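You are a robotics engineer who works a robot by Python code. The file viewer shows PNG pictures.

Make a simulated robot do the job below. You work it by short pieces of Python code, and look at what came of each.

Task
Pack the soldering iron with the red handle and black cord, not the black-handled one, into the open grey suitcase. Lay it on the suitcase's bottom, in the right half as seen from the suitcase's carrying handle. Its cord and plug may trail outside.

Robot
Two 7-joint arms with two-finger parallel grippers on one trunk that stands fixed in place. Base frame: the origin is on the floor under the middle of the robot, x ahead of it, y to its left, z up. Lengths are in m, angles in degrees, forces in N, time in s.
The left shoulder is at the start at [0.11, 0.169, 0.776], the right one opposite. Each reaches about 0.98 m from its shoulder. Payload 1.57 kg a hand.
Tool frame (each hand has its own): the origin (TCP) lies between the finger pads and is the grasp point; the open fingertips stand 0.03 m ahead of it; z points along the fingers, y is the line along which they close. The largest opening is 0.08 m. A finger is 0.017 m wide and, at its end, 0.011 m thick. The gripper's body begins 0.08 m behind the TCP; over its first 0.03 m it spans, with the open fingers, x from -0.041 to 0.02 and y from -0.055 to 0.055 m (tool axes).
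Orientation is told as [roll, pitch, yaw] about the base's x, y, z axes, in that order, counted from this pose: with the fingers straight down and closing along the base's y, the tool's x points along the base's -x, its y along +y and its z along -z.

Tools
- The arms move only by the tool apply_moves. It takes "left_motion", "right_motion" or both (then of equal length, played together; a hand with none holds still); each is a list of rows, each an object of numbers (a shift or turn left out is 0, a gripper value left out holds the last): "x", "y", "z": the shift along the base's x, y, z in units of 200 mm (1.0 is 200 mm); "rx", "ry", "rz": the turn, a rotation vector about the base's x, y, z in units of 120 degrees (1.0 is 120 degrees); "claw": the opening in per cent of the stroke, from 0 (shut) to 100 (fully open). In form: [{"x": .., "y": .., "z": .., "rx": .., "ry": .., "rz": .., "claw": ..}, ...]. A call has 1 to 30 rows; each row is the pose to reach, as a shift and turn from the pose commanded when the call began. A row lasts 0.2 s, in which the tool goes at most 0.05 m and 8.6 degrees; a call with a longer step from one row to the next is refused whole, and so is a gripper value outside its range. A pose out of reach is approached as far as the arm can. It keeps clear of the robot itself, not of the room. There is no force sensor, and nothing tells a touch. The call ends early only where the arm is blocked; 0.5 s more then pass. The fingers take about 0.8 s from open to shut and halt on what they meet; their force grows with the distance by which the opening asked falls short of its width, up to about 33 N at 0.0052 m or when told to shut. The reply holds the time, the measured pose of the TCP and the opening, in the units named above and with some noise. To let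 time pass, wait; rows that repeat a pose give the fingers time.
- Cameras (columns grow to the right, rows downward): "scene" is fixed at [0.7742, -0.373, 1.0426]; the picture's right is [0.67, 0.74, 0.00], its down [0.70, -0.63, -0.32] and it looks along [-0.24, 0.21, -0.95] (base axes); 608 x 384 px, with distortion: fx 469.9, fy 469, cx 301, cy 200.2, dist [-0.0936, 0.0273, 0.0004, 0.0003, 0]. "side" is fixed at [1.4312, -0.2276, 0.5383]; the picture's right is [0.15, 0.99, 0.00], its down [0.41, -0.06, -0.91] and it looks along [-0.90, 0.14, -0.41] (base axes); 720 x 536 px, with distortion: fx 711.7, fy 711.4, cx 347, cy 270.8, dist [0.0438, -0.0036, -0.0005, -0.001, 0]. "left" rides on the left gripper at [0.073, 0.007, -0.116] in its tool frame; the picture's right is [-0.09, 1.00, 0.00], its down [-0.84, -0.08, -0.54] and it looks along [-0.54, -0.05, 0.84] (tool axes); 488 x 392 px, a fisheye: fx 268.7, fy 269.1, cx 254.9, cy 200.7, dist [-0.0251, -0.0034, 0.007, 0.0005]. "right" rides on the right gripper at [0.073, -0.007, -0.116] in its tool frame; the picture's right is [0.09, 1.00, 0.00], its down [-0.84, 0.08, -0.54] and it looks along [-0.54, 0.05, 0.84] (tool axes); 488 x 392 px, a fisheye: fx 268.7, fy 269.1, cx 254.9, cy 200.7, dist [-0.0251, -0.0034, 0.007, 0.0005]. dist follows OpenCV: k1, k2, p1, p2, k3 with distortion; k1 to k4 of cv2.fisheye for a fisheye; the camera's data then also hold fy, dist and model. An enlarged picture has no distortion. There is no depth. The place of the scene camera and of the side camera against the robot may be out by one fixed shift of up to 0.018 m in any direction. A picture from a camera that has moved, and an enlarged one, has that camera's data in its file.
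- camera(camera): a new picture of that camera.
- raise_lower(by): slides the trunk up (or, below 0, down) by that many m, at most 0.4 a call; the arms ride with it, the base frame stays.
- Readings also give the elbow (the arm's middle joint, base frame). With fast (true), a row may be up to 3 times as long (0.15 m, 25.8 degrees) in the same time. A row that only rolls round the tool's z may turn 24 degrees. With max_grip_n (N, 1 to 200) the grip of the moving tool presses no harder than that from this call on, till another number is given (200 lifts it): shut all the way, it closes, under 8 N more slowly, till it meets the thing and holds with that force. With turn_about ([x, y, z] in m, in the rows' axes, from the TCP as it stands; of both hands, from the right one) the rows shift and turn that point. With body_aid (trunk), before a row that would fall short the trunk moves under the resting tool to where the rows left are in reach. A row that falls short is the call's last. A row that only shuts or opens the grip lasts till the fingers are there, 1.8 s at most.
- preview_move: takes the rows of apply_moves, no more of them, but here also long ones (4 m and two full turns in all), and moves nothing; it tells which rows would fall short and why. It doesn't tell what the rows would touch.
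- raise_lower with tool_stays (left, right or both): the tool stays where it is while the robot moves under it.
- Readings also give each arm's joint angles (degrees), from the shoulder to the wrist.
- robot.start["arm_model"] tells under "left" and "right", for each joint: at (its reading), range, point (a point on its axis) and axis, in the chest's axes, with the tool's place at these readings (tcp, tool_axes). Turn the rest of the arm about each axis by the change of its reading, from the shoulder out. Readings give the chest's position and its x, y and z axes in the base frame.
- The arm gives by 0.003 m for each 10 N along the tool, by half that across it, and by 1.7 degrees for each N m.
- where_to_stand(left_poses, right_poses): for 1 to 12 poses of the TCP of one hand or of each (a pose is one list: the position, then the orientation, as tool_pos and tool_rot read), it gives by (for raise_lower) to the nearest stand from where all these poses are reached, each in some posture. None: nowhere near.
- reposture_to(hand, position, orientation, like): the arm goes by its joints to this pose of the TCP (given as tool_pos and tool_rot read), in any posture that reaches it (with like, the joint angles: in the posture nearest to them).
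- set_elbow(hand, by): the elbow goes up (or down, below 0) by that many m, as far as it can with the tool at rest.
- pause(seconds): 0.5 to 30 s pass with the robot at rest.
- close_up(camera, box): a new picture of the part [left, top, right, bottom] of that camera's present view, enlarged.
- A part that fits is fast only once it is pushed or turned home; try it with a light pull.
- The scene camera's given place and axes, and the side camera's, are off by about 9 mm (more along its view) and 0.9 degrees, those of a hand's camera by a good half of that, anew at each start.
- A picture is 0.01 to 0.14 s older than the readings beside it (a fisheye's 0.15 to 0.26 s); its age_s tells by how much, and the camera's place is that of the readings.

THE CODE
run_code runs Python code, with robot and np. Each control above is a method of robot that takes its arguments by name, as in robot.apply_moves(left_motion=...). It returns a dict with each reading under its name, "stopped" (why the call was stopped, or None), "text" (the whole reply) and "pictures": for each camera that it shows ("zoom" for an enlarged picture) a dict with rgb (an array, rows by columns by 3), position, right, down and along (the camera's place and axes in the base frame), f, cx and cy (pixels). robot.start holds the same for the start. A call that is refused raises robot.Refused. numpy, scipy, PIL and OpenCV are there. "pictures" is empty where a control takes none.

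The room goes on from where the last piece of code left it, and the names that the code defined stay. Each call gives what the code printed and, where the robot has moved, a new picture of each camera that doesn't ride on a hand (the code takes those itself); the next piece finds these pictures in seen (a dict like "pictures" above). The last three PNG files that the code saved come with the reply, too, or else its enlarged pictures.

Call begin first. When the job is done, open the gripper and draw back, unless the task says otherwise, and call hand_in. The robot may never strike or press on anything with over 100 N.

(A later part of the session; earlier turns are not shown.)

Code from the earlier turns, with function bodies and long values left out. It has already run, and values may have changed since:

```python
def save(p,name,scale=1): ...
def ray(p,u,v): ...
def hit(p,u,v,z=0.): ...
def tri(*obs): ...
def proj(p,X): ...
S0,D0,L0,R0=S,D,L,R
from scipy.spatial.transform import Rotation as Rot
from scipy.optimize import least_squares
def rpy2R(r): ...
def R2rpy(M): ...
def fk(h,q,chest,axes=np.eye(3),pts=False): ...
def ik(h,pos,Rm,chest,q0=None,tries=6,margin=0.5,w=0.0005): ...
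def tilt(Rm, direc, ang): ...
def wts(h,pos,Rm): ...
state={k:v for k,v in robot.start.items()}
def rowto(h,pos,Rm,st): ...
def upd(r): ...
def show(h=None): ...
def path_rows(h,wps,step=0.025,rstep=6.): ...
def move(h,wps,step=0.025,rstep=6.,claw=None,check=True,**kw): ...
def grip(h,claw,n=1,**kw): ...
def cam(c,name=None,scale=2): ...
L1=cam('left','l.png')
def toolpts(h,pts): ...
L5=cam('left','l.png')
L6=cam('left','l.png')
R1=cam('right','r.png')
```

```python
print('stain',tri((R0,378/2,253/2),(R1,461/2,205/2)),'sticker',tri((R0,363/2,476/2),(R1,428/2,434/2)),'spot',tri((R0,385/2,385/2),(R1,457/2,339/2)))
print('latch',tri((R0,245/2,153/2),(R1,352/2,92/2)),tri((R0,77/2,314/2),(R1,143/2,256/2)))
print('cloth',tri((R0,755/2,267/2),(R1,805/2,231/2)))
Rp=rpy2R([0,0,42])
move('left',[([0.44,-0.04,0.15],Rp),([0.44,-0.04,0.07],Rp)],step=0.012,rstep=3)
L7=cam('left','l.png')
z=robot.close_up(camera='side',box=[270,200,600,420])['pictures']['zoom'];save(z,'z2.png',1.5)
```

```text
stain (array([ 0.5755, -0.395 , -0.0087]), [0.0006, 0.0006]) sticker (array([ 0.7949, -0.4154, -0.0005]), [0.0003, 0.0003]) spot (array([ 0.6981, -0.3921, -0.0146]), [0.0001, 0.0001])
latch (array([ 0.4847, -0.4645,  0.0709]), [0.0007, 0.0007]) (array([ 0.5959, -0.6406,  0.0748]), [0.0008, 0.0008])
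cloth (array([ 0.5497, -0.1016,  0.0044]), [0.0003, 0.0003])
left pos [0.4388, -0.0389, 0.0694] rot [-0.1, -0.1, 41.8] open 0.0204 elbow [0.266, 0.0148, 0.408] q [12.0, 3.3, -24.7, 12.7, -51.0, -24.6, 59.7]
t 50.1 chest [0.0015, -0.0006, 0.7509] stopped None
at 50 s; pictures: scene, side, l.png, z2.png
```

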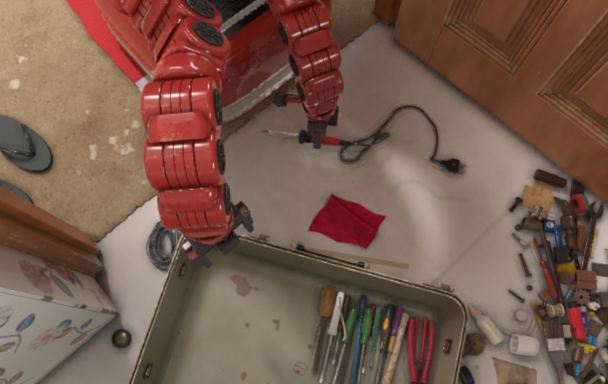

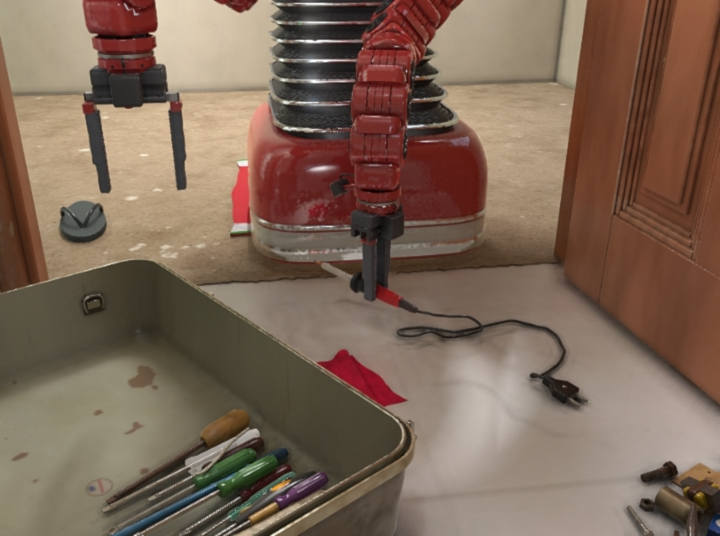

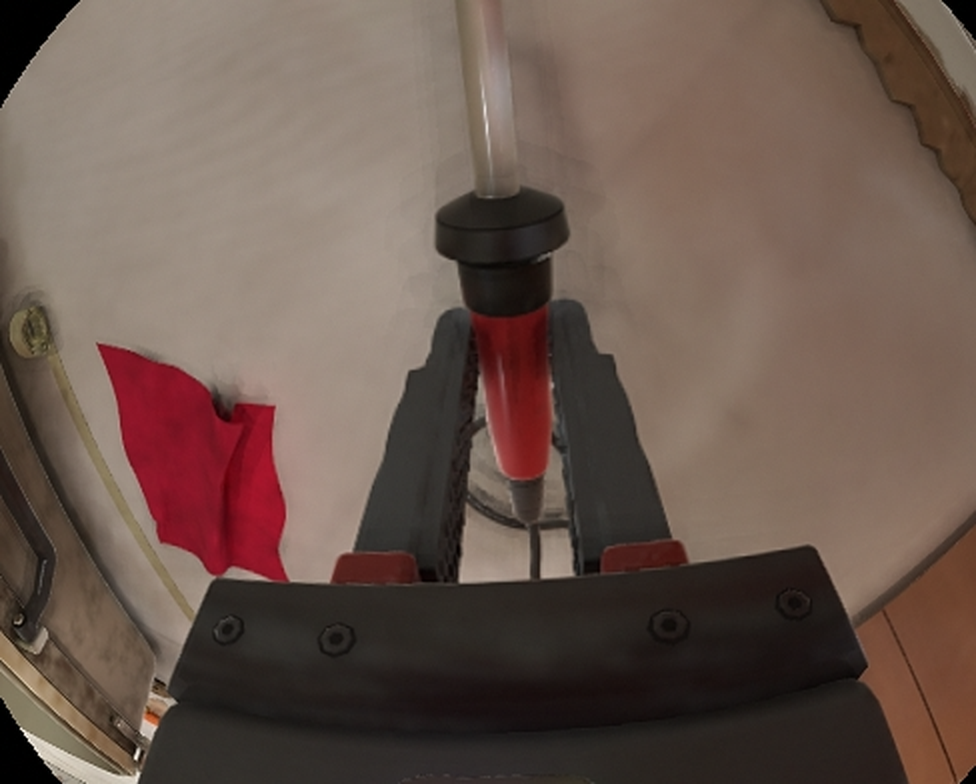

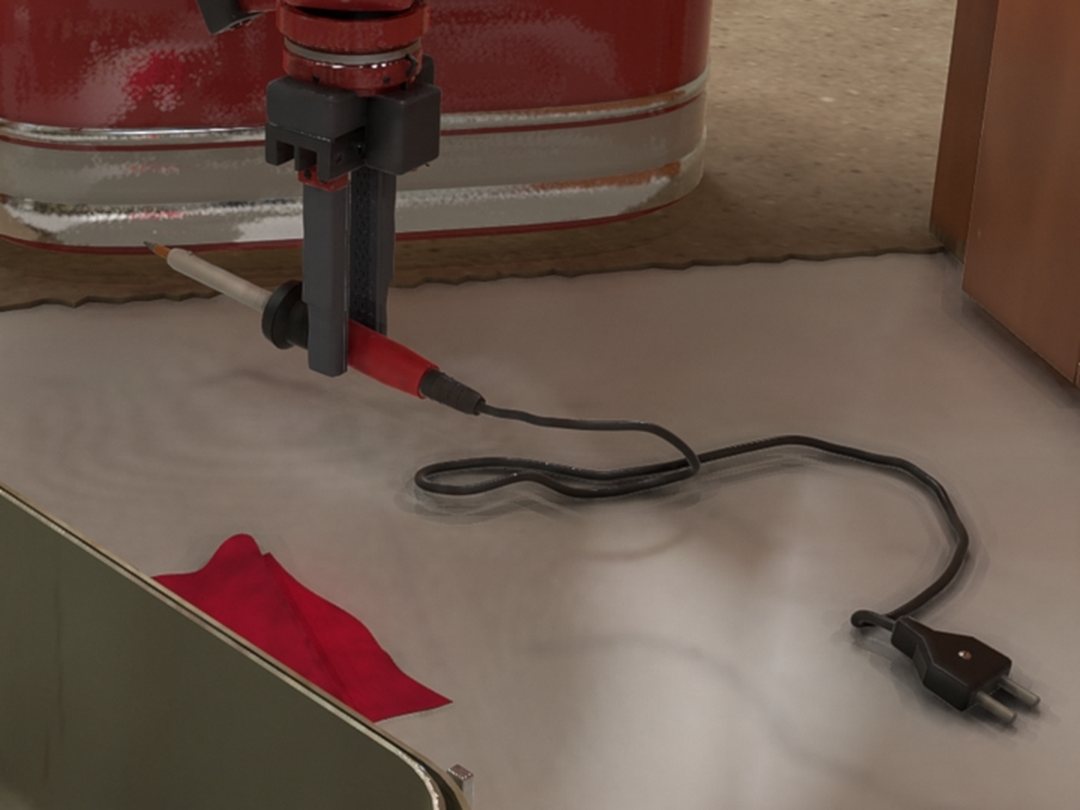

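```python
move('left',[([0.42,-0.075,0.065],Rp),([0.42,-0.075,0.0355],Rp)],step=0.008,rstep=3)
upd(robot.pause(seconds=0.5));show('left')
upd(robot.apply_moves(left_motion=[{'claw':c} for c in [22,26,30,34,38,42,46,50,55,60,60,60]]));show('left')
upd(robot.pause(seconds=1))
L8=cam('left','l.png')
z=robot.close_up(camera='side',box=[270,200,600,420])['pictures']['zoom'];save(z,'z2.png',1.5)
```

```text
left pos [0.4218, -0.0762, 0.0354] rot [-0.2, 0.2, 42.2] open 0.0204 elbow [0.2916, 0.0157, 0.3966] q [10.6, 6.7, -22.6, 6.4, -48.0, -21.0, 77.2]
t 52.6 chest [0.0015, -0.0006, 0.7509] stopped None
left pos [0.4219, -0.0759, 0.0353] rot [-0.2, 0.2, 42.2] open 0.0204 elbow [0.2916, 0.0157, 0.3966] q [10.6, 6.7, -22.6, 6.4, -48.0, -21.0, 77.2]
t 53.1 chest [0.0015, -0.0006, 0.7509] stopped None
left pos [0.4217, -0.0762, 0.0351] rot [0.0, 0.1, 42.2] open 0.0482 elbow [0.2895, 0.0203, 0.4015] q [10.4, 6.9, -22.5, 6.2, -47.9, -21.0, 77.8]
t 56.2 chest [0.0015, -0.0006, 0.7509] stopped None
at 57 s; pictures: scene, side, l.png, z2.png
```

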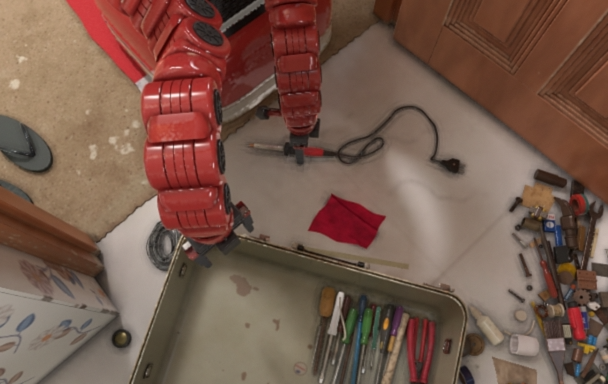

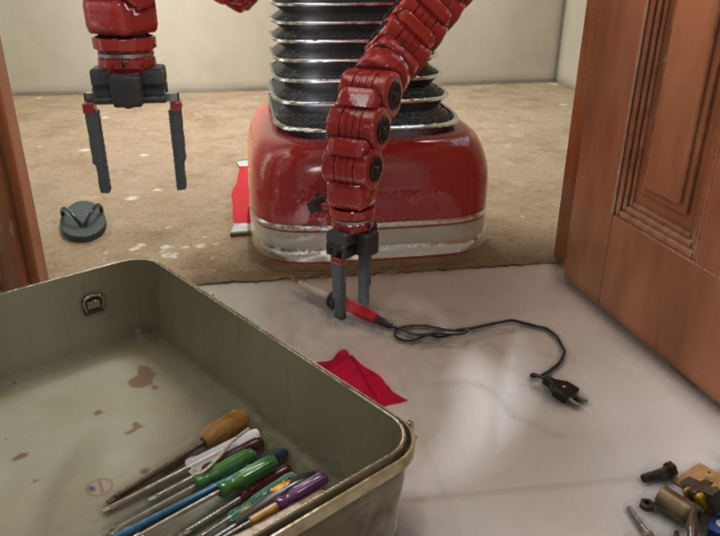

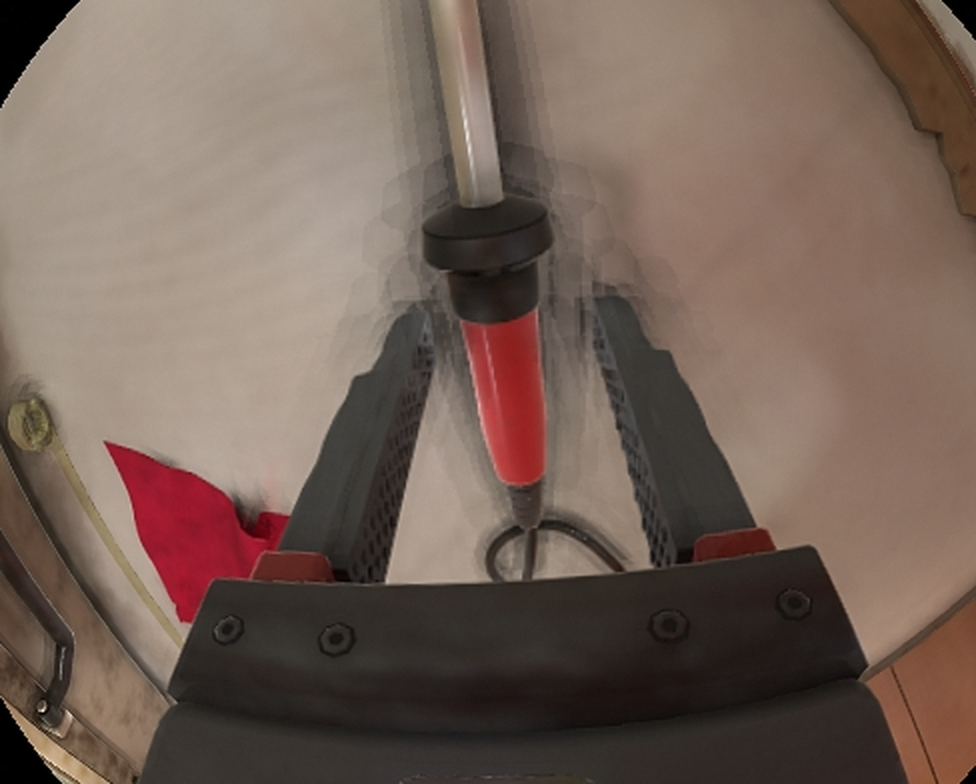

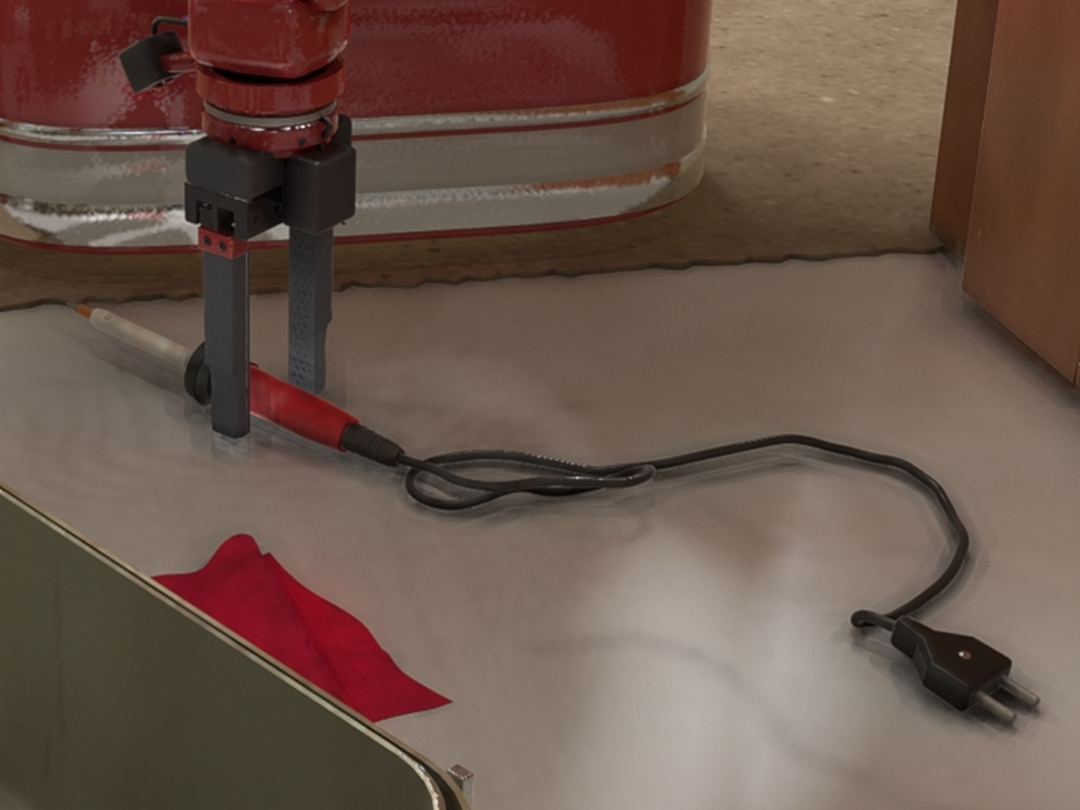

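```python
move('left',[([0.425,-0.07,0.12],Rp),([0.47,0.03,0.24],rpy2R([0,0,25])),([0.54,0.18,0.30],rpy2R([0,0,0]))],step=0.02,rstep=5)
Rq=rpy2R([0,0,41])
move('right',[([0.47,-0.18,0.26],rpy2R([0,0,25])),([0.425,-0.078,0.20],Rq),([0.425,-0.078,0.12],Rq)],step=0.02,rstep=5,claw=70)
upd(robot.pause(seconds=0.5))
R2=cam('right','r.png')
```

```text
left pos [0.5388, 0.1795, 0.3011] rot [-0.2, 0.3, 0.2] open 0.0482 elbow [0.3723, 0.0884, 0.5175] q [20.2, 8.3, -29.4, 24.8, -62.8, -39.8, -29.0]
t 62.4 chest [0.0017, -0.0003, 0.7511] stopped None
right pos [0.4261, -0.0794, 0.1198] rot [0.1, -0.3, 40.9] open 0.0559 elbow [0.2503, -0.0236, 0.439] q [18.4, -2.2, -30.6, 22.4, -60.9, -27.6, -58.8]
t 68.2 chest [0.0021, 0.0008, 0.7516] stopped None
at 69 s; pictures: scene, side, r.png
```

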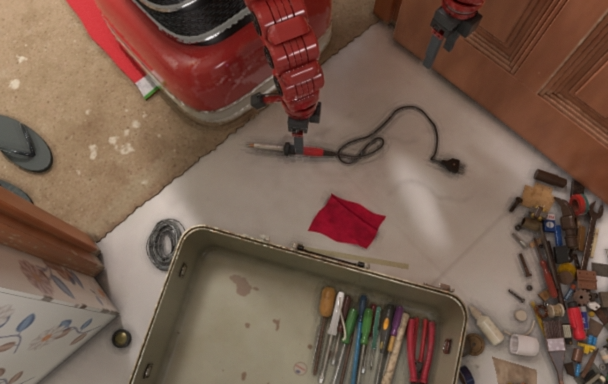

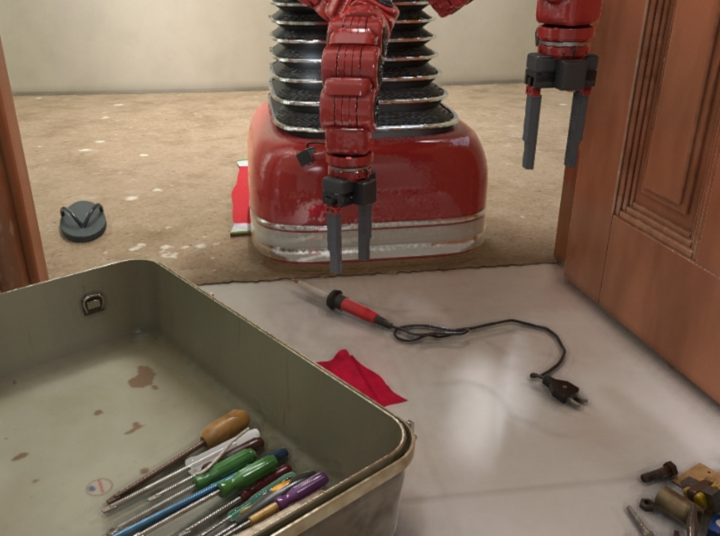

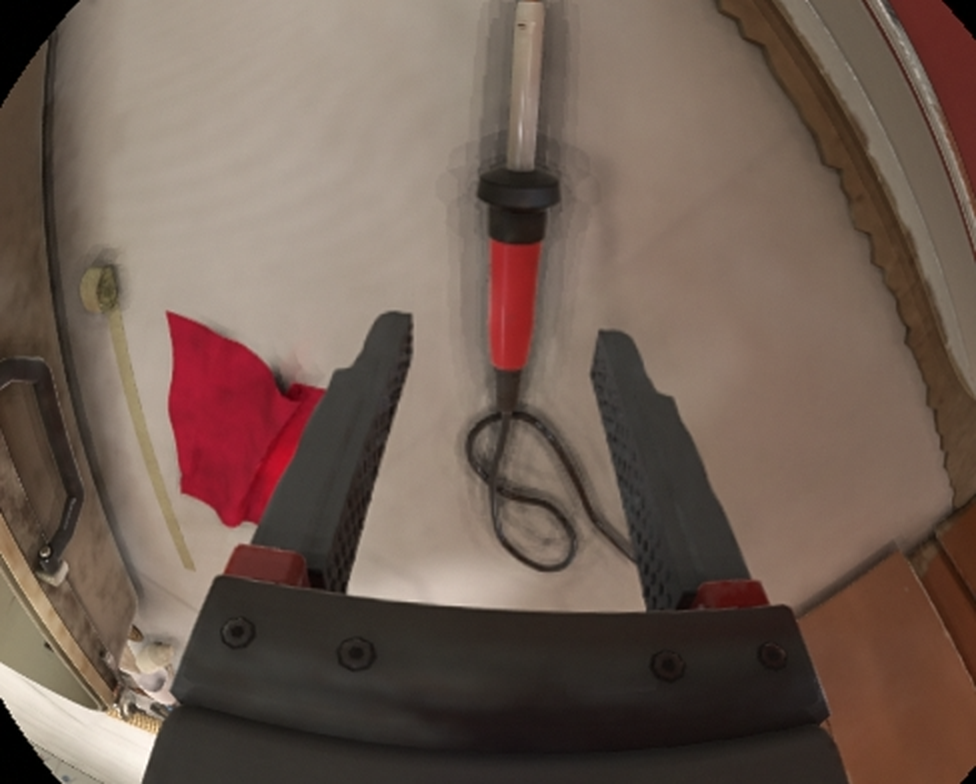

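```python
print('iron',hit(R2,516/2,243/2,0.015),hit(R2,510/2,369/2,0.011),hit(R2,530/2,3/2,0.022))
print(proj(R2,toolpts('right',[[0.0085,-0.028,0.03],[0.0085,0.028,0.03]]))*2)
uu=np.array([0.85,0.527,0]);uu/=np.linalg.norm(uu);nn=np.array([uu[1],-uu[0],0]);C=np.array([0.425,-0.365,0])
def cs(P): P=np.array(P)-C; return np.stack([P@uu,P@nn],-1).round(3)
sets={'R1':(R1,2,[(545,105),(590,205),(635,310)],[(340,58),(200,165),(100,262)]),
'R0':(R0,2,[(440,200),(545,390),(660,605)],[(250,102),(100,245),(0,378)]),
'S0':(S0,2.5,[(560,572),(750,625),(1000,695)],[(445,610),(380,800),(327,955),(1167,800),(1148,955)]),
'D0':(D0,1,[(200,286),(300,355),(400,417)],[(100,268),(0,293),(370,480),(280,532)])}
for zz in [0.11,0.13]:
    for k,(p,s,a,b) in sets.items():
        print(zz,k,cs([hit(p,u/s,v/s,zz) for u,v in a]).tolist(),cs([hit(p,u/s,v/s,zz) for u,v in b]).tolist())
print('bottom edge R1',cs([hit(R1,u/2,v/2,0.005) for u,v in [(480,85),(540,200),(590,330),(400,90),(250,190),(135,305)]]).tolist())
print('book',cs([hit(R1,u/2,v/2,0.02) for u,v in [(232,350),(183,390)]]).tolist(),'screwdriver',cs([hit(R1,u/2,v/2,0.015) for u,v in [(600,372),(440,460)]]).tolist())
```

```text
iron [ 0.4184 -0.0848  0.015 ] [ 0.4648 -0.0403  0.011 ] [ 0.3441 -0.1549  0.022 ]
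[[421.8815 308.9329]
 [606.5912 324.4915]]
0.11 R1 [[0.063, 0.016], [0.127, 0.018], [0.2, 0.018]] [[-0.019, 0.102], [-0.017, 0.214], [-0.017, 0.334]]
0.11 R0 [[0.085, 0.018], [0.213, 0.018], [0.464, 0.017]] [[-0.017, 0.079], [-0.015, 0.223], [-0.014, 0.434]]
0.11 S0 [[0.07, -0.007], [0.233, -0.008], [0.441, -0.008]] [[-0.01, 0.05], [-0.006, 0.208], [-0.003, 0.329], [0.586, 0.037], [0.594, 0.155]]
0.11 D0 [[0.11, -0.015], [0.35, -0.008], [0.511, -0.012]] [[-0.039, 0.065], [-0.045, 0.201], [0.561, 0.073], [0.559, 0.169]]
0.13 R1 [[0.062, 0.017], [0.122, 0.019], [0.191, 0.019]] [[-0.014, 0.098], [-0.012, 0.202], [-0.013, 0.315]]
0.13 R0 [[0.083, 0.014], [0.201, 0.014], [0.434, 0.013]] [[-0.011, 0.07], [-0.01, 0.204], [-0.009, 0.399]]
0.13 S0 [[0.075, -0.003], [0.234, -0.003], [0.437, -0.004]] [[-0.003, 0.053], [0.001, 0.208], [0.003, 0.326], [0.58, 0.041], [0.587, 0.156]]
0.13 D0 [[0.148, 0.005], [0.377, 0.011], [0.531, 0.008]] [[0.006, 0.081], [0.0, 0.211], [0.578, 0.089], [0.576, 0.181]]
bottom edge R1 [[0.032, 0.046], [0.133, 0.046], [0.253, 0.056], [0.006, 0.1], [0.007, 0.248], [0.021, 0.429]]
book [[0.115, 0.346], [0.12, 0.431]] screwdriver [[0.289, 0.062], [0.311, 0.236]]
at 69 s; pictures: none, as the robot has not moved
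```

```python
def cb(u,n,z): return C+u*uu+n*nn+np.array([0,0,z])
for (u,n) in [(0.16,0.12),(0.15,0.12),(0.16,0.13)]:
    print(cb(u,n,0.038),[(a,wts('right',cb(u,n,0.038),tilt(rpy2R([0,0,68]),-22,a))) for a in [12,15,18,21,24]])
Rq=rpy2R([0,0,43.5])
move('right',[([0.426,-0.0745,0.06],Rq)],step=0.012)
upd(robot.pause(seconds=0.5))
R3=cam('right','r.png')
```

```text
[ 0.6242 -0.3827  0.038 ] [(12, 'by: -0.1'), (15, 'by: -0.1'), (18, 'by: -0.1'), (21, 'by: -0.1'), (24, 'by: -0.1')]
[ 0.6157 -0.3879  0.038 ] [(12, 'by: -0.1'), (15, 'by: -0.1'), (18, 'by: -0.1'), (21, 'by: -0.1'), (24, 'by: -0.1')]
[ 0.6295 -0.3912  0.038 ] [(12, 'by: -0.1'), (15, 'by: -0.1'), (18, 'by: -0.1'), (21, 'by: -0.1'), (24, 'by: -0.1')]
right pos [0.4282, -0.074, 0.0612] rot [0.0, 0.1, 43.3] open 0.0559 elbow [0.2599, -0.0399, 0.4131] q [33.3, -2.5, -28.2, 16.3, -61.7, -23.2, -55.0]
t 70.6 chest [0.0001, 0.0003, 0.7528] stopped None
at 71 s; pictures: scene, side, r.png
```

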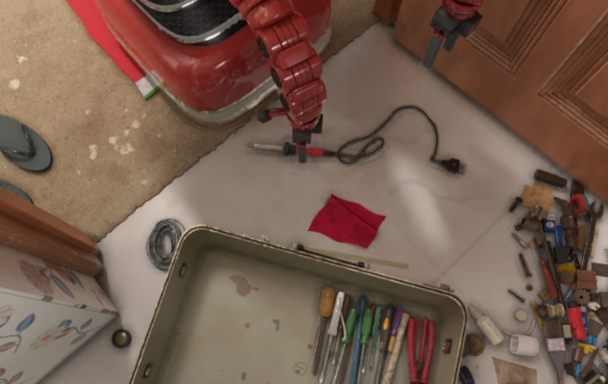

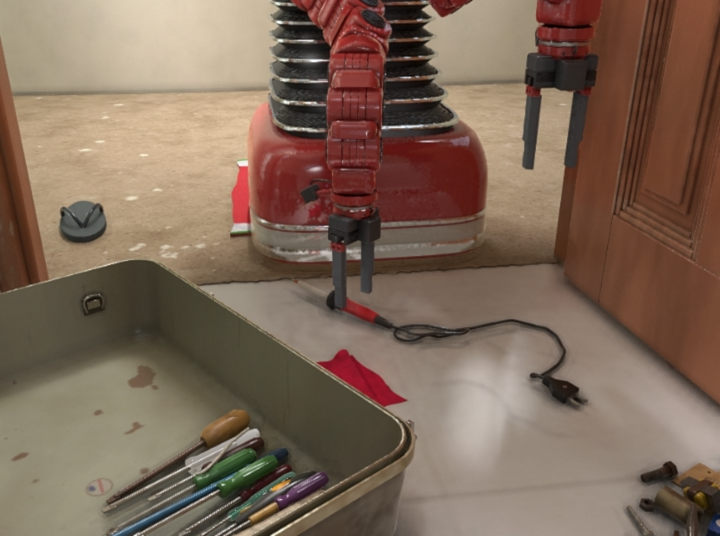

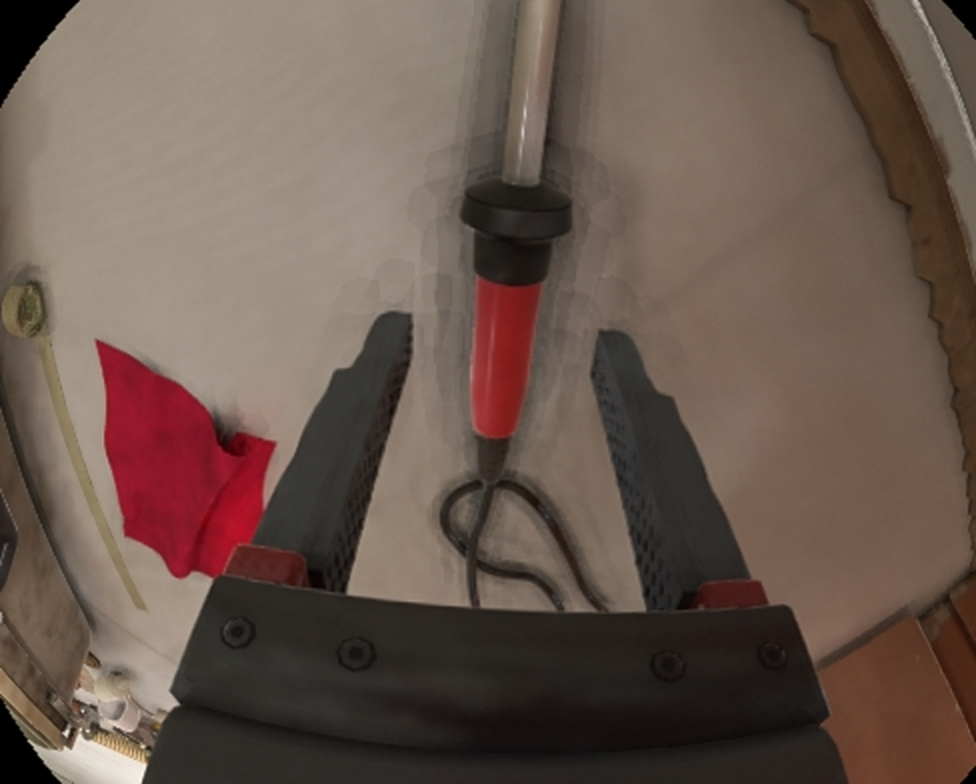

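```python
move('right',[([0.4265,-0.075,0.035],Rq)],step=0.008)
upd(robot.pause(seconds=0.5));show('right')
upd(robot.apply_moves(right_motion=[{'claw':55},{'claw':42},{'claw':32},{'claw':22},{'claw':10},{'claw':0},{'claw':0}]));show('right')
zg=state['right_tool_pos'][2]
R4a=cam('right')
move('right',[([0.43,-0.075,0.12],Rq),([0.45,-0.09,0.22],Rq)],step=0.012)
R4=cam('right','r.png')
```

```text
right pos [0.4236, -0.0759, 0.0364] rot [-0.1, 0.2, 43.4] open 0.0559 elbow [0.2612, -0.0499, 0.3931] q [36.1, -1.8, -25.7, 14.4, -59.0, -21.8, -51.9]
t 72.3 chest [0.0001, 0.0002, 0.7528] stopped None
right pos [0.4237, -0.0757, 0.0362] rot [0.0, 0.1, 43.4] open 0.0559 elbow [0.2612, -0.0499, 0.3931] q [36.2, -1.9, -25.7, 14.4, -58.9, -21.8, -52.0]
t 72.8 chest [0.0001, 0.0003, 0.7528] stopped None
right pos [0.4239, -0.0757, 0.0362] rot [0.0, 0.4, 43.4] open 0.0207 elbow [0.2652, -0.0511, 0.3923] q [36.2, -1.8, -25.7, 14.3, -58.9, -21.9, -51.8]
t 74.7 chest [0.0001, 0.0002, 0.7528] stopped None
right pos [0.4499, -0.0884, 0.2193] rot [-0.2, -0.2, 43.7] open 0.0207 elbow [0.2639, -0.0175, 0.4673] q [0.3, 1.8, -29.3, 28.4, -62.7, -35.6, -64.9]
t 79.3 chest [0.0001, 0.0003, 0.7528] stopped None
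at 79 s; pictures: scene, side, r.png
```

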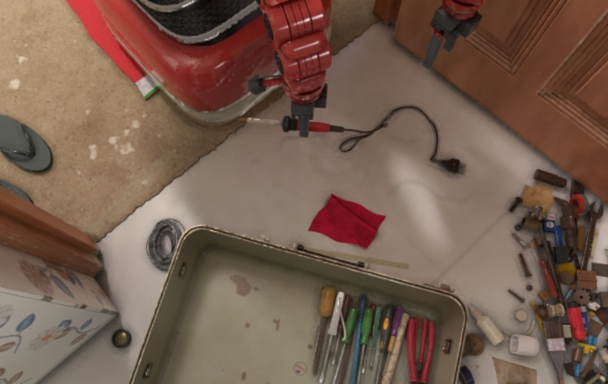

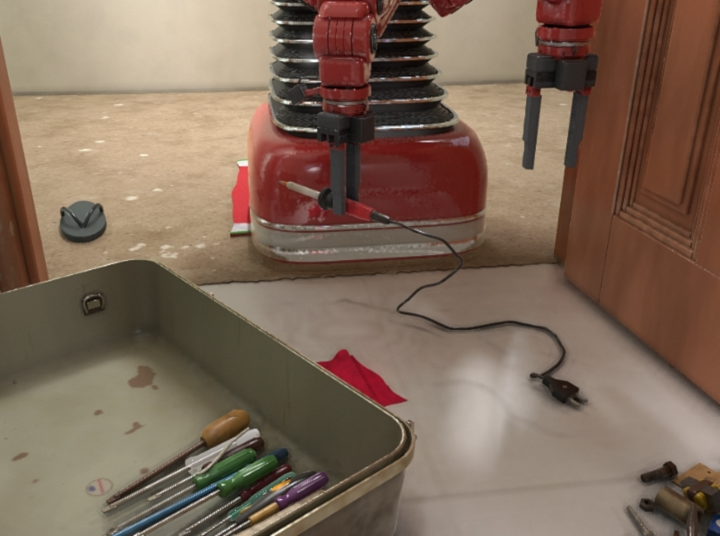

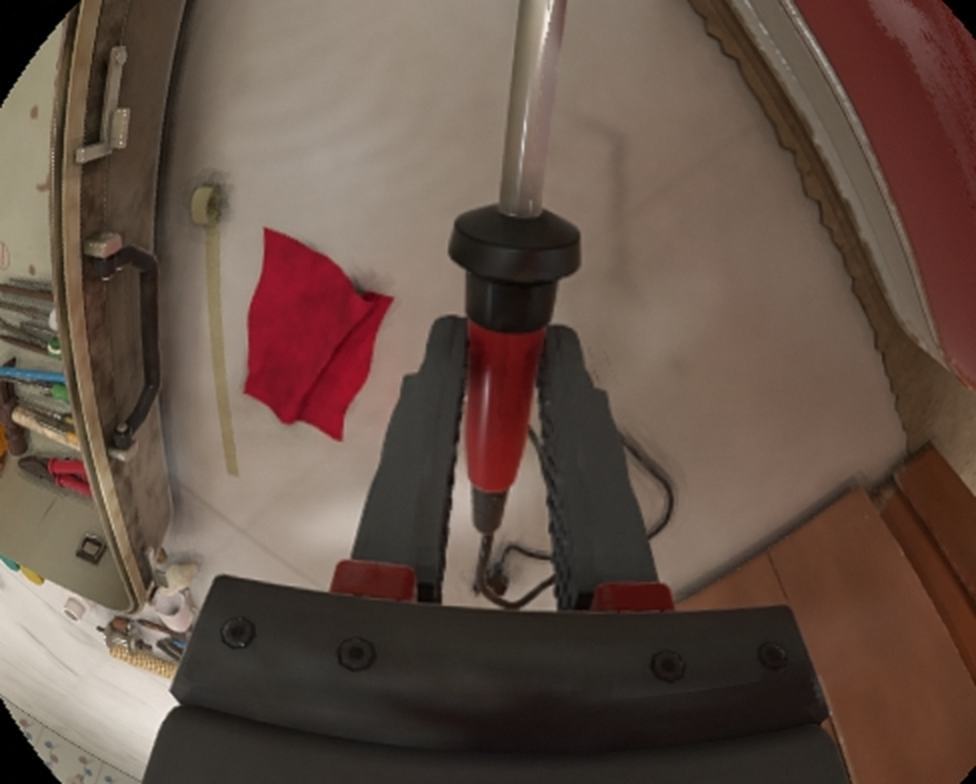

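```python
move('right',[([0.50,-0.16,0.31],rpy2R([0,0,50])),([0.57,-0.29,0.31],tilt(rpy2R([0,0,62]),-22,5))],step=0.012,rstep=3)
upd(robot.pause(seconds=0.5))
R5=cam('right','r.png')
```

```text
right pos [0.5718, -0.2911, 0.3083] rot [-5.1, -0.6, 61.8] open 0.0207 elbow [0.3966, -0.1669, 0.5215] q [37.5, 9.6, -29.4, 22.6, -57.4, -38.0, -98.8]
t 84.8 chest [0.0024, 0.0007, 0.7501] stopped None
at 85 s; pictures: scene, side, r.png
```

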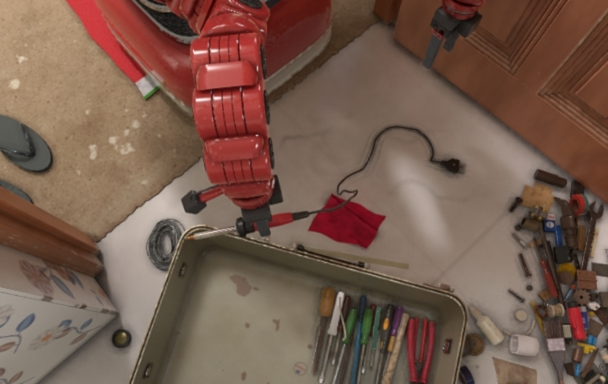

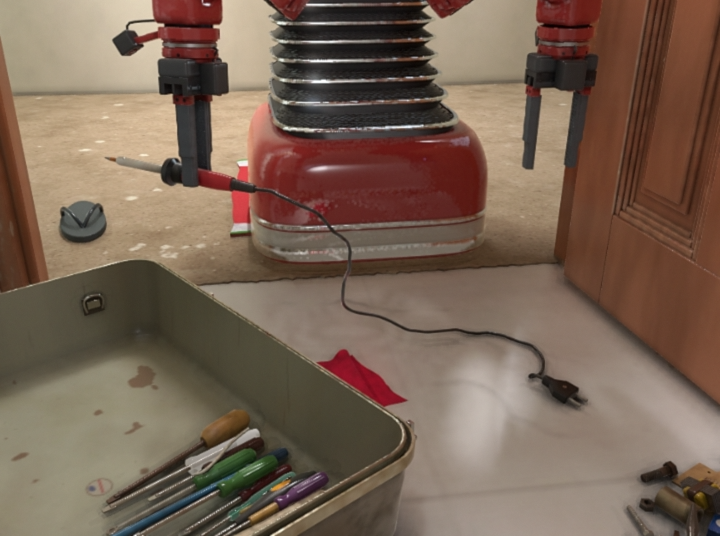

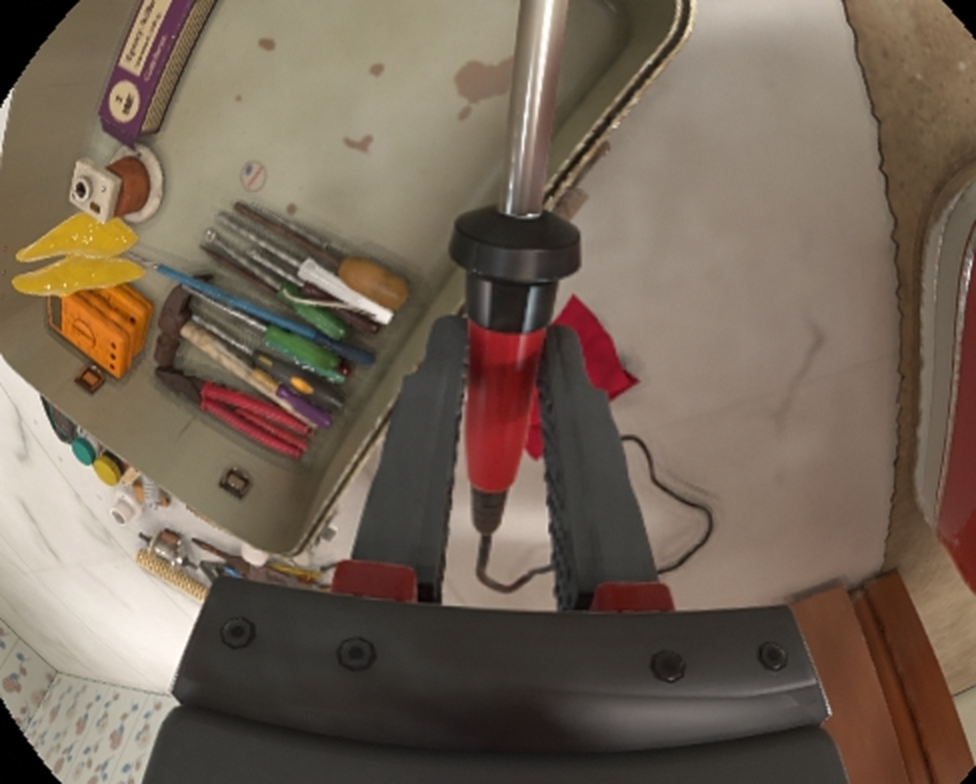

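```python
move('right',[(cb(0.16,0.13,0.27),tilt(rpy2R([0,0,70]),-22,12))],step=0.012,rstep=3)
r=upd(robot.raise_lower(by=-0.12,tool_stays='right'));print(r['text'])
for (u,n) in [(0.16,0.13),(0.16,0.145),(0.16,0.16)]:
    for a in [4,8,12,16]:
        print(u,n,a,robot.preview_move(right_motion=[rowto('right',cb(u,n,0.036),tilt(rpy2R([0,0,70]),-22,a),state)])['text'][:150])
R6=cam('right','r.png')
```

```text
right pos [0.6278, -0.3911, 0.2699] rot [-11.9, 0.1, 70.2] open 0.0207 elbow [0.4077, -0.2787, 0.5085] q [55.4, 13.6, -25.0, 14.0, -35.2, -31.2, -99.0]
t 88.6 chest [0.0025, 0.0004, 0.7501] stopped None
t: 91.1
left_tool_pos: [0.5389, 0.18, 0.1808]
left_tool_rot: [0.0, 0.2, 0.1]
left_opening: 0.0482
left_joint angles: [20.9, 8.2, -30.0, 24.6, -63.8, -39.5, -29.1]
left_elbow: [0.3725, 0.083, 0.3995]
right_tool_pos: [0.629, -0.3923, 0.2708]
right_tool_rot: [-11.9, 0.2, 70.2]
right_opening: 0.0207
right_joint angles: [53.8, 15.9, -28.8, 17.7, -41.2, -37.9, -102.5]
right_elbow: [0.4225, -0.2708, 0.4573]
trunk travel left (down, up): [-0.031, 0.859]
chest position: [0.0014, -0.0005, 0.6326]
chest axes: [[1.0, 0.0, -0.0028], [0.0, 1.0, 0.0007], [0.0028, -0.0007, 1.0]]
0.16 0.13 4 right hand would fall short: row 1 (row 1: the arm can't take that pose from this posture; short by 0.013 m and 0.0 degrees; no clear posture reaches 
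0.16 0.13 8 every row is in reach
0.16 0.13 12 every row is in reach
0.16 0.13 16 every row is in reach
0.16 0.145 4 right hand would fall short: row 1 (row 1: the arm can't take that pose from this posture; short by 0.03 m and 1.0 degrees; no clear posture reaches t
0.16 0.145 8 right hand would fall short: row 1 (row 1: the arm can't take that pose from this posture; short by 0.011 m and 0.0 degrees; no clear posture reaches 
0.16 0.145 12 every row is in reach
0.16 0.145 16 every row is in reach
0.16 0.16 4 right hand would fall short: row 1 (row 1: the arm can't take that pose from this posture; short by 0.044 m and 1.0 degrees; no clear posture reaches 
0.16 0.16 8 right hand would fall short: row 1 (row 1: the arm can't take that pose from this posture; short by 0.025 m and 0.0 degrees; no clear posture reaches 
0.16 0.16 12 right hand would fall short: row 1 (row 1: the arm can't take that pose from this posture; short by 0.006 m and 0.0 degrees; no clear posture reaches 
0.16 0.16 16 every row is in reach
at 91 s; pictures: scene, side, r.png
```

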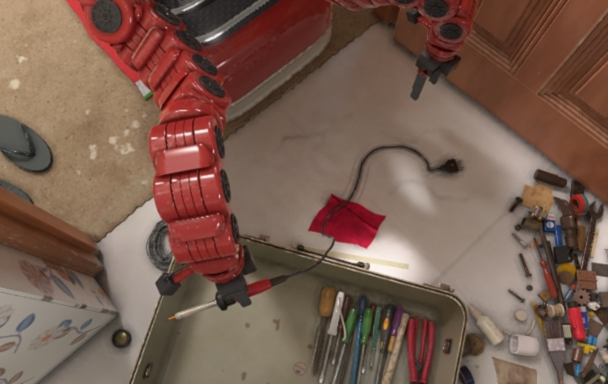

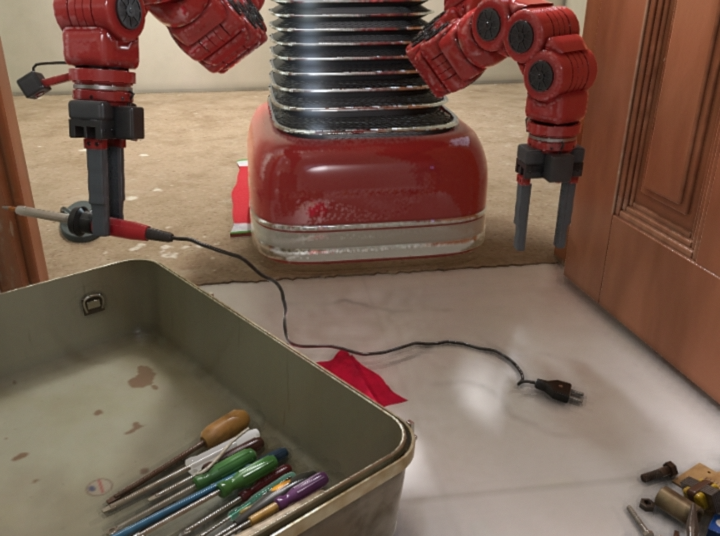

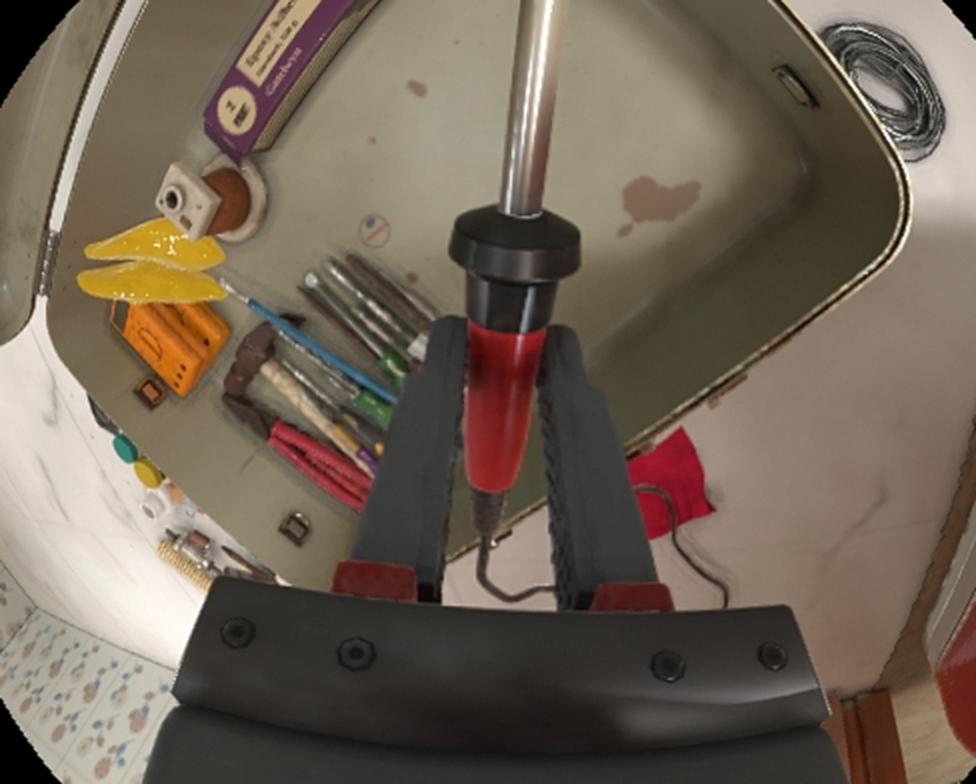

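```python
V={'R0':(R0,2,'r'),'R1':(R1,2,'r'),'R2':(R2,2,'r'),'R3':(R3,2,'r'),'R4':(R4,2,'r'),'R5':(R5,2,'r'),'R6':(R6,2,'r'),'L0':(L0,2,'l'),'L1':(L1,2,'l'),'L5':(L5,2,'l'),'L6':(L6,2,'l'),'L7':(L7,2,'l'),'S0':(S0,2.5,'s'),'D0':(D0,1,'d')}
OB={'dot':dict(R0=(401,291),R1=(484,242),R5=(465,112),R6=(626,231),S0=(640,720),D0=(154,387)),
'round':dict(R1=(402,292),R5=(377,69),S0=(619,813),D0=(98,412)),
'long':dict(R5=(267,44),R6=(417,89),S0=(609,940),D0=(19,457)),
'sticker':dict(R0=(363,476),R1=(428,434),R5=(254,176),R6=(374,230),S0=(751,921),D0=(99,487)),
'bone':dict(R0=(385,385),R1=(457,339),R5=(359,144),S0=(692,811),D0=(135,428)),
'cA':dict(S0=(830,485),R0=(755,267),R1=(805,231),R3=(276,442),R4=(394,297),R5=(639,381),R6=(717,510),L0=(285,284),L1=(371,532),L5=(252,235),L6=(277,239),L7=(274,406)),
'cB':dict(S0=(964,541),D0=(408,401),R0=(766,402),R1=(812,360),R4=(342,440),L0=(384,415),L1=(549,529),L5=(356,287),L6=(293,420)),
'cC':dict(S0=(771,575),R0=(630,281),R1=(696,240),R2=(166,311),R3=(96,339),R4=(264,227),R5=(574,294),R6=(682,427),L0=(193,334),L5=(218,303),L6=(144,221),L7=(97,344)),
'tapeend':dict(S0=(1021,666),R2=(189,569),R3=(141,609),R4=(233,475),L0=(368,517),L5=(394,382),L6=(215,493)),
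'latch':dict(S0=(458,675),D0=(93,303),R0=(245,153),R1=(352,92),R6=(797,87)),
}
names=list(OB);ci={'r':0,'l':1,'s':2,'d':3}
def adj(p,x):
    A=np.stack([p['right'],p['down'],p['along']],1);B=A@Rot.from_rotvec(x[3:]).as_matrix()
    q=dict(p);q['position']=p['position']+A@x[:3];q['right'],q['down'],q['along']=B.T;return q
def res(x):
    r=[]
    cams={k:adj(p,x[6*ci[c]:6*ci[c]+6]) for k,(p,s,c) in V.items()}
    for i,nm in enumerate(names):
        for k,(u,v) in OB[nm].items():
            s=V[k][1];r+=list((proj(cams[k],x[24+3*i:27+3*i])[0]-((np.array([u,v])+0.5)/s-0.5))/1.0)
    r+=list(x[:24]/np.r_[[0.004]*3,[0.007]*3,[0.004]*3,[0.007]*3,[0.01]*3,[0.012]*3,[0.01]*3,[0.012]*3])
    return np.array(r)
x0=np.r_[np.zeros(24),np.concatenate([tri(*[(V[k][0],u/V[k][1],v/V[k][1]) for k,(u,v) in OB[nm].items()])[0] for nm in names])]
sol=least_squares(res,x0,loss='soft_l1')
print(np.sqrt(np.mean(sol.fun**2)));X=sol.x[:24].reshape(4,6);print(X)
for i,nm in enumerate(names): print(nm,sol.x[24+3*i:27+3*i])
for k,(p,s,a,b) in sets.items():
    p=adj(p,X[ci[V[k][2]]]);zz=0.13
    print(zz,k,cs([hit(p,u/s,v/s,zz) for u,v in a]).tolist(),cs([hit(p,u/s,v/s,zz) for u,v in b]).tolist())
```

```text
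0.4415355466633896
[[ 0.0025 -0.0002 -0.0009  0.0018  0.0033  0.0005]
 [-0.001   0.0029  0.0009  0.0003 -0.0039 -0.0014]
 [-0.0049  0.0057 -0.0003 -0.0082 -0.0098 -0.0005]
 [-0.0041  0.0034 -0.0088 -0.0015 -0.006  -0.0031]]
dot [ 0.6005 -0.3711  0.0012]
round [ 0.6487 -0.4357  0.0016]
long [ 0.7243 -0.5097  0.0011]
sticker [ 0.7914 -0.411   0.0016]
bone [ 0.6888 -0.3862  0.0006]
cA [ 0.5489 -0.094  -0.0043]
cB [ 0.6743 -0.0395 -0.0046]
cC [ 0.5777 -0.1961 -0.0034]
tapeend [ 0.7908 -0.0854 -0.0028]
latch [ 0.4822 -0.4603  0.0747]
0.13 R1 [[0.062, 0.013], [0.122, 0.015], [0.191, 0.015]] [[-0.014, 0.095], [-0.012, 0.199], [-0.012, 0.311]]
0.13 R0 [[0.084, 0.01], [0.202, 0.011], [0.435, 0.009]] [[-0.011, 0.067], [-0.009, 0.201], [-0.008, 0.394]]
0.13 S0 [[0.066, 0.015], [0.225, 0.014], [0.427, 0.013]] [[-0.013, 0.071], [-0.009, 0.225], [-0.006, 0.343], [0.569, 0.056], [0.577, 0.171]]
0.13 D0 [[0.152, 0.021], [0.38, 0.025], [0.533, 0.02]] [[0.011, 0.098], [0.006, 0.227], [0.581, 0.101], [0.58, 0.193]]
at 91 s; pictures: none, as the robot has not moved
```

```python
Rf=tilt(rpy2R([0,0,70]),-20,14)
move('right',[(cb(0.16,0.15,0.22),Rf),(cb(0.16,0.145,0.14),Rf),(cb(0.16,0.145,0.075),Rf)],step=0.01,rstep=3)
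upd(robot.pause(seconds=0.5))
R7=cam('right','r.png')
z=robot.close_up(camera='side',box=[0,200,330,480])['pictures']['zoom'];save(z,'z2.png',1.5)
```

```text
right pos [0.6359, -0.4037, 0.075] rot [-13.6, -0.1, 69.9] open 0.0207 elbow [0.4047, -0.3123, 0.3669] q [55.9, 15.8, -20.0, 7.4, -25.6, -23.7, -91.5]
t 95.9 chest [0.0014, -0.0006, 0.6325] stopped None
at 96 s; pictures: scene, side, r.png, z2.png
```

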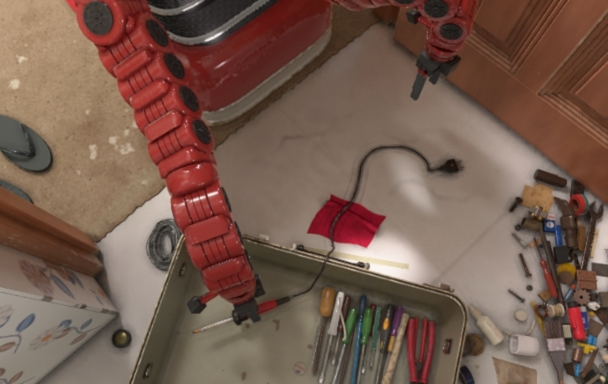

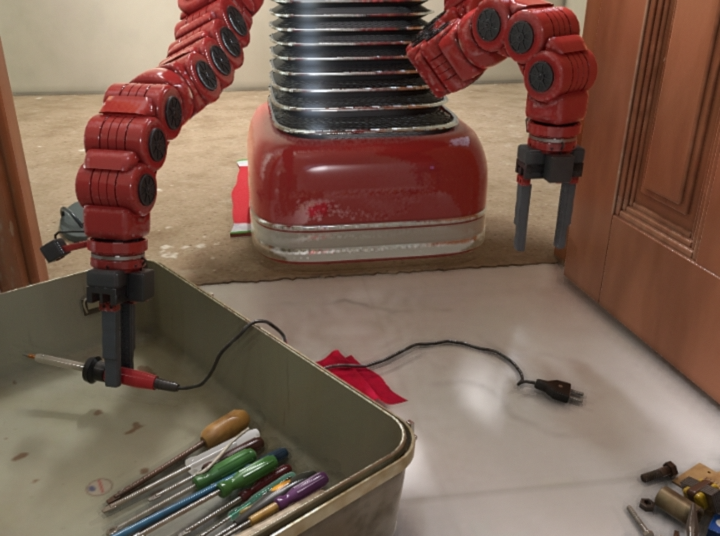

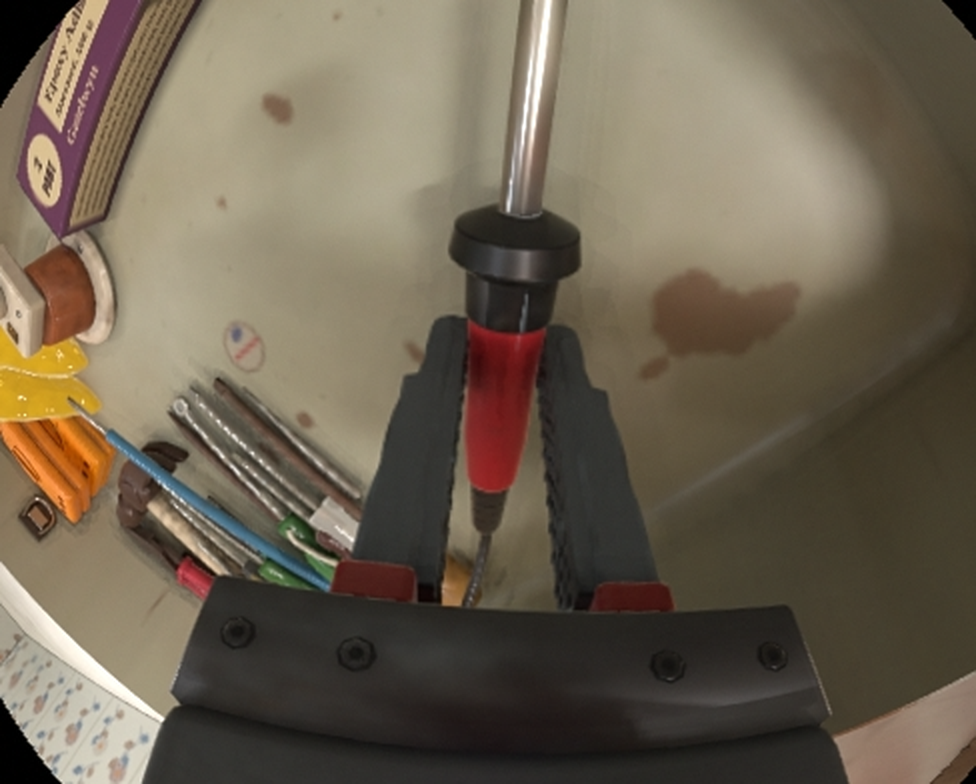

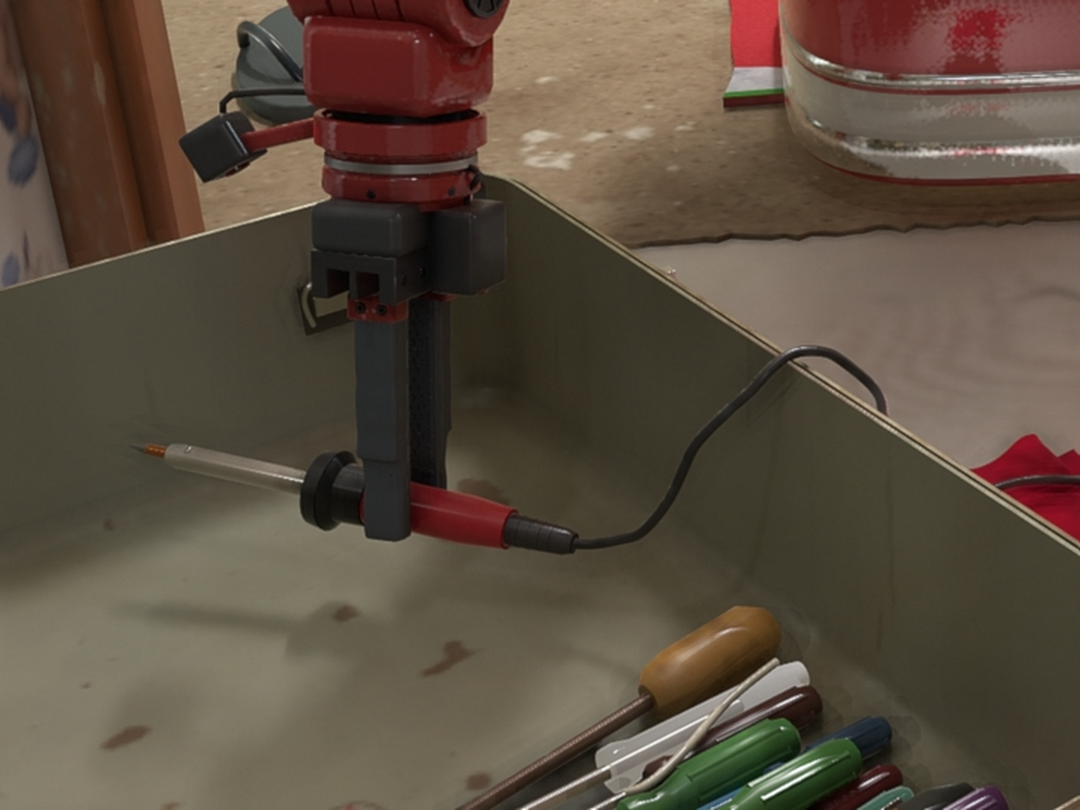

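```python
V['R7']=(R7,2,'r');OB['dot']['R7']=(654,368);OB['long']['R7']=(277,108);OB['sticker']['R7']=(243,345)
sol=least_squares(res,sol.x,loss='soft_l1');X=sol.x[:24].reshape(4,6)
for i,nm in enumerate(names): print(nm,sol.x[24+3*i:27+3*i])
move('right',[(cb(0.16,0.145,0.047),Rf)],step=0.006,rstep=3)
upd(robot.pause(seconds=0.5));show('right')
R8=cam('right','r.png')
z=robot.close_up(camera='side',box=[10,320,230,460])['pictures']['zoom'];save(z,'z2.png',1.5)
```

```text
dot [ 0.6004 -0.371   0.0021]
round [ 0.6486 -0.4357  0.0026]
long [ 0.7241 -0.5099  0.0022]
sticker [ 0.7915 -0.4114  0.0027]
bone [ 0.6887 -0.3862  0.0015]
cA [ 0.549  -0.0939 -0.0038]
cB [ 0.6744 -0.0396 -0.0042]
cC [ 0.5777 -0.196  -0.0029]
tapeend [ 0.7909 -0.0853 -0.0021]
latch [ 0.4822 -0.46    0.0757]
right pos [0.6389, -0.4018, 0.0474] rot [-14.0, 0.2, 69.8] open 0.0207 elbow [0.4123, -0.3237, 0.3714] q [53.1, 17.9, -17.4, 3.5, -21.3, -19.9, -87.6]
t 98.2 chest [0.0014, -0.0006, 0.6325] stopped None
right pos [0.6389, -0.4017, 0.0473] rot [-14.0, 0.2, 69.8] open 0.0207 elbow [0.4123, -0.3237, 0.3714] q [53.1, 17.9, -17.4, 3.5, -21.4, -19.9, -87.5]
t 98.7 chest [0.0014, -0.0006, 0.6325] stopped None
at 99 s; pictures: scene, side, r.png, z2.png
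```

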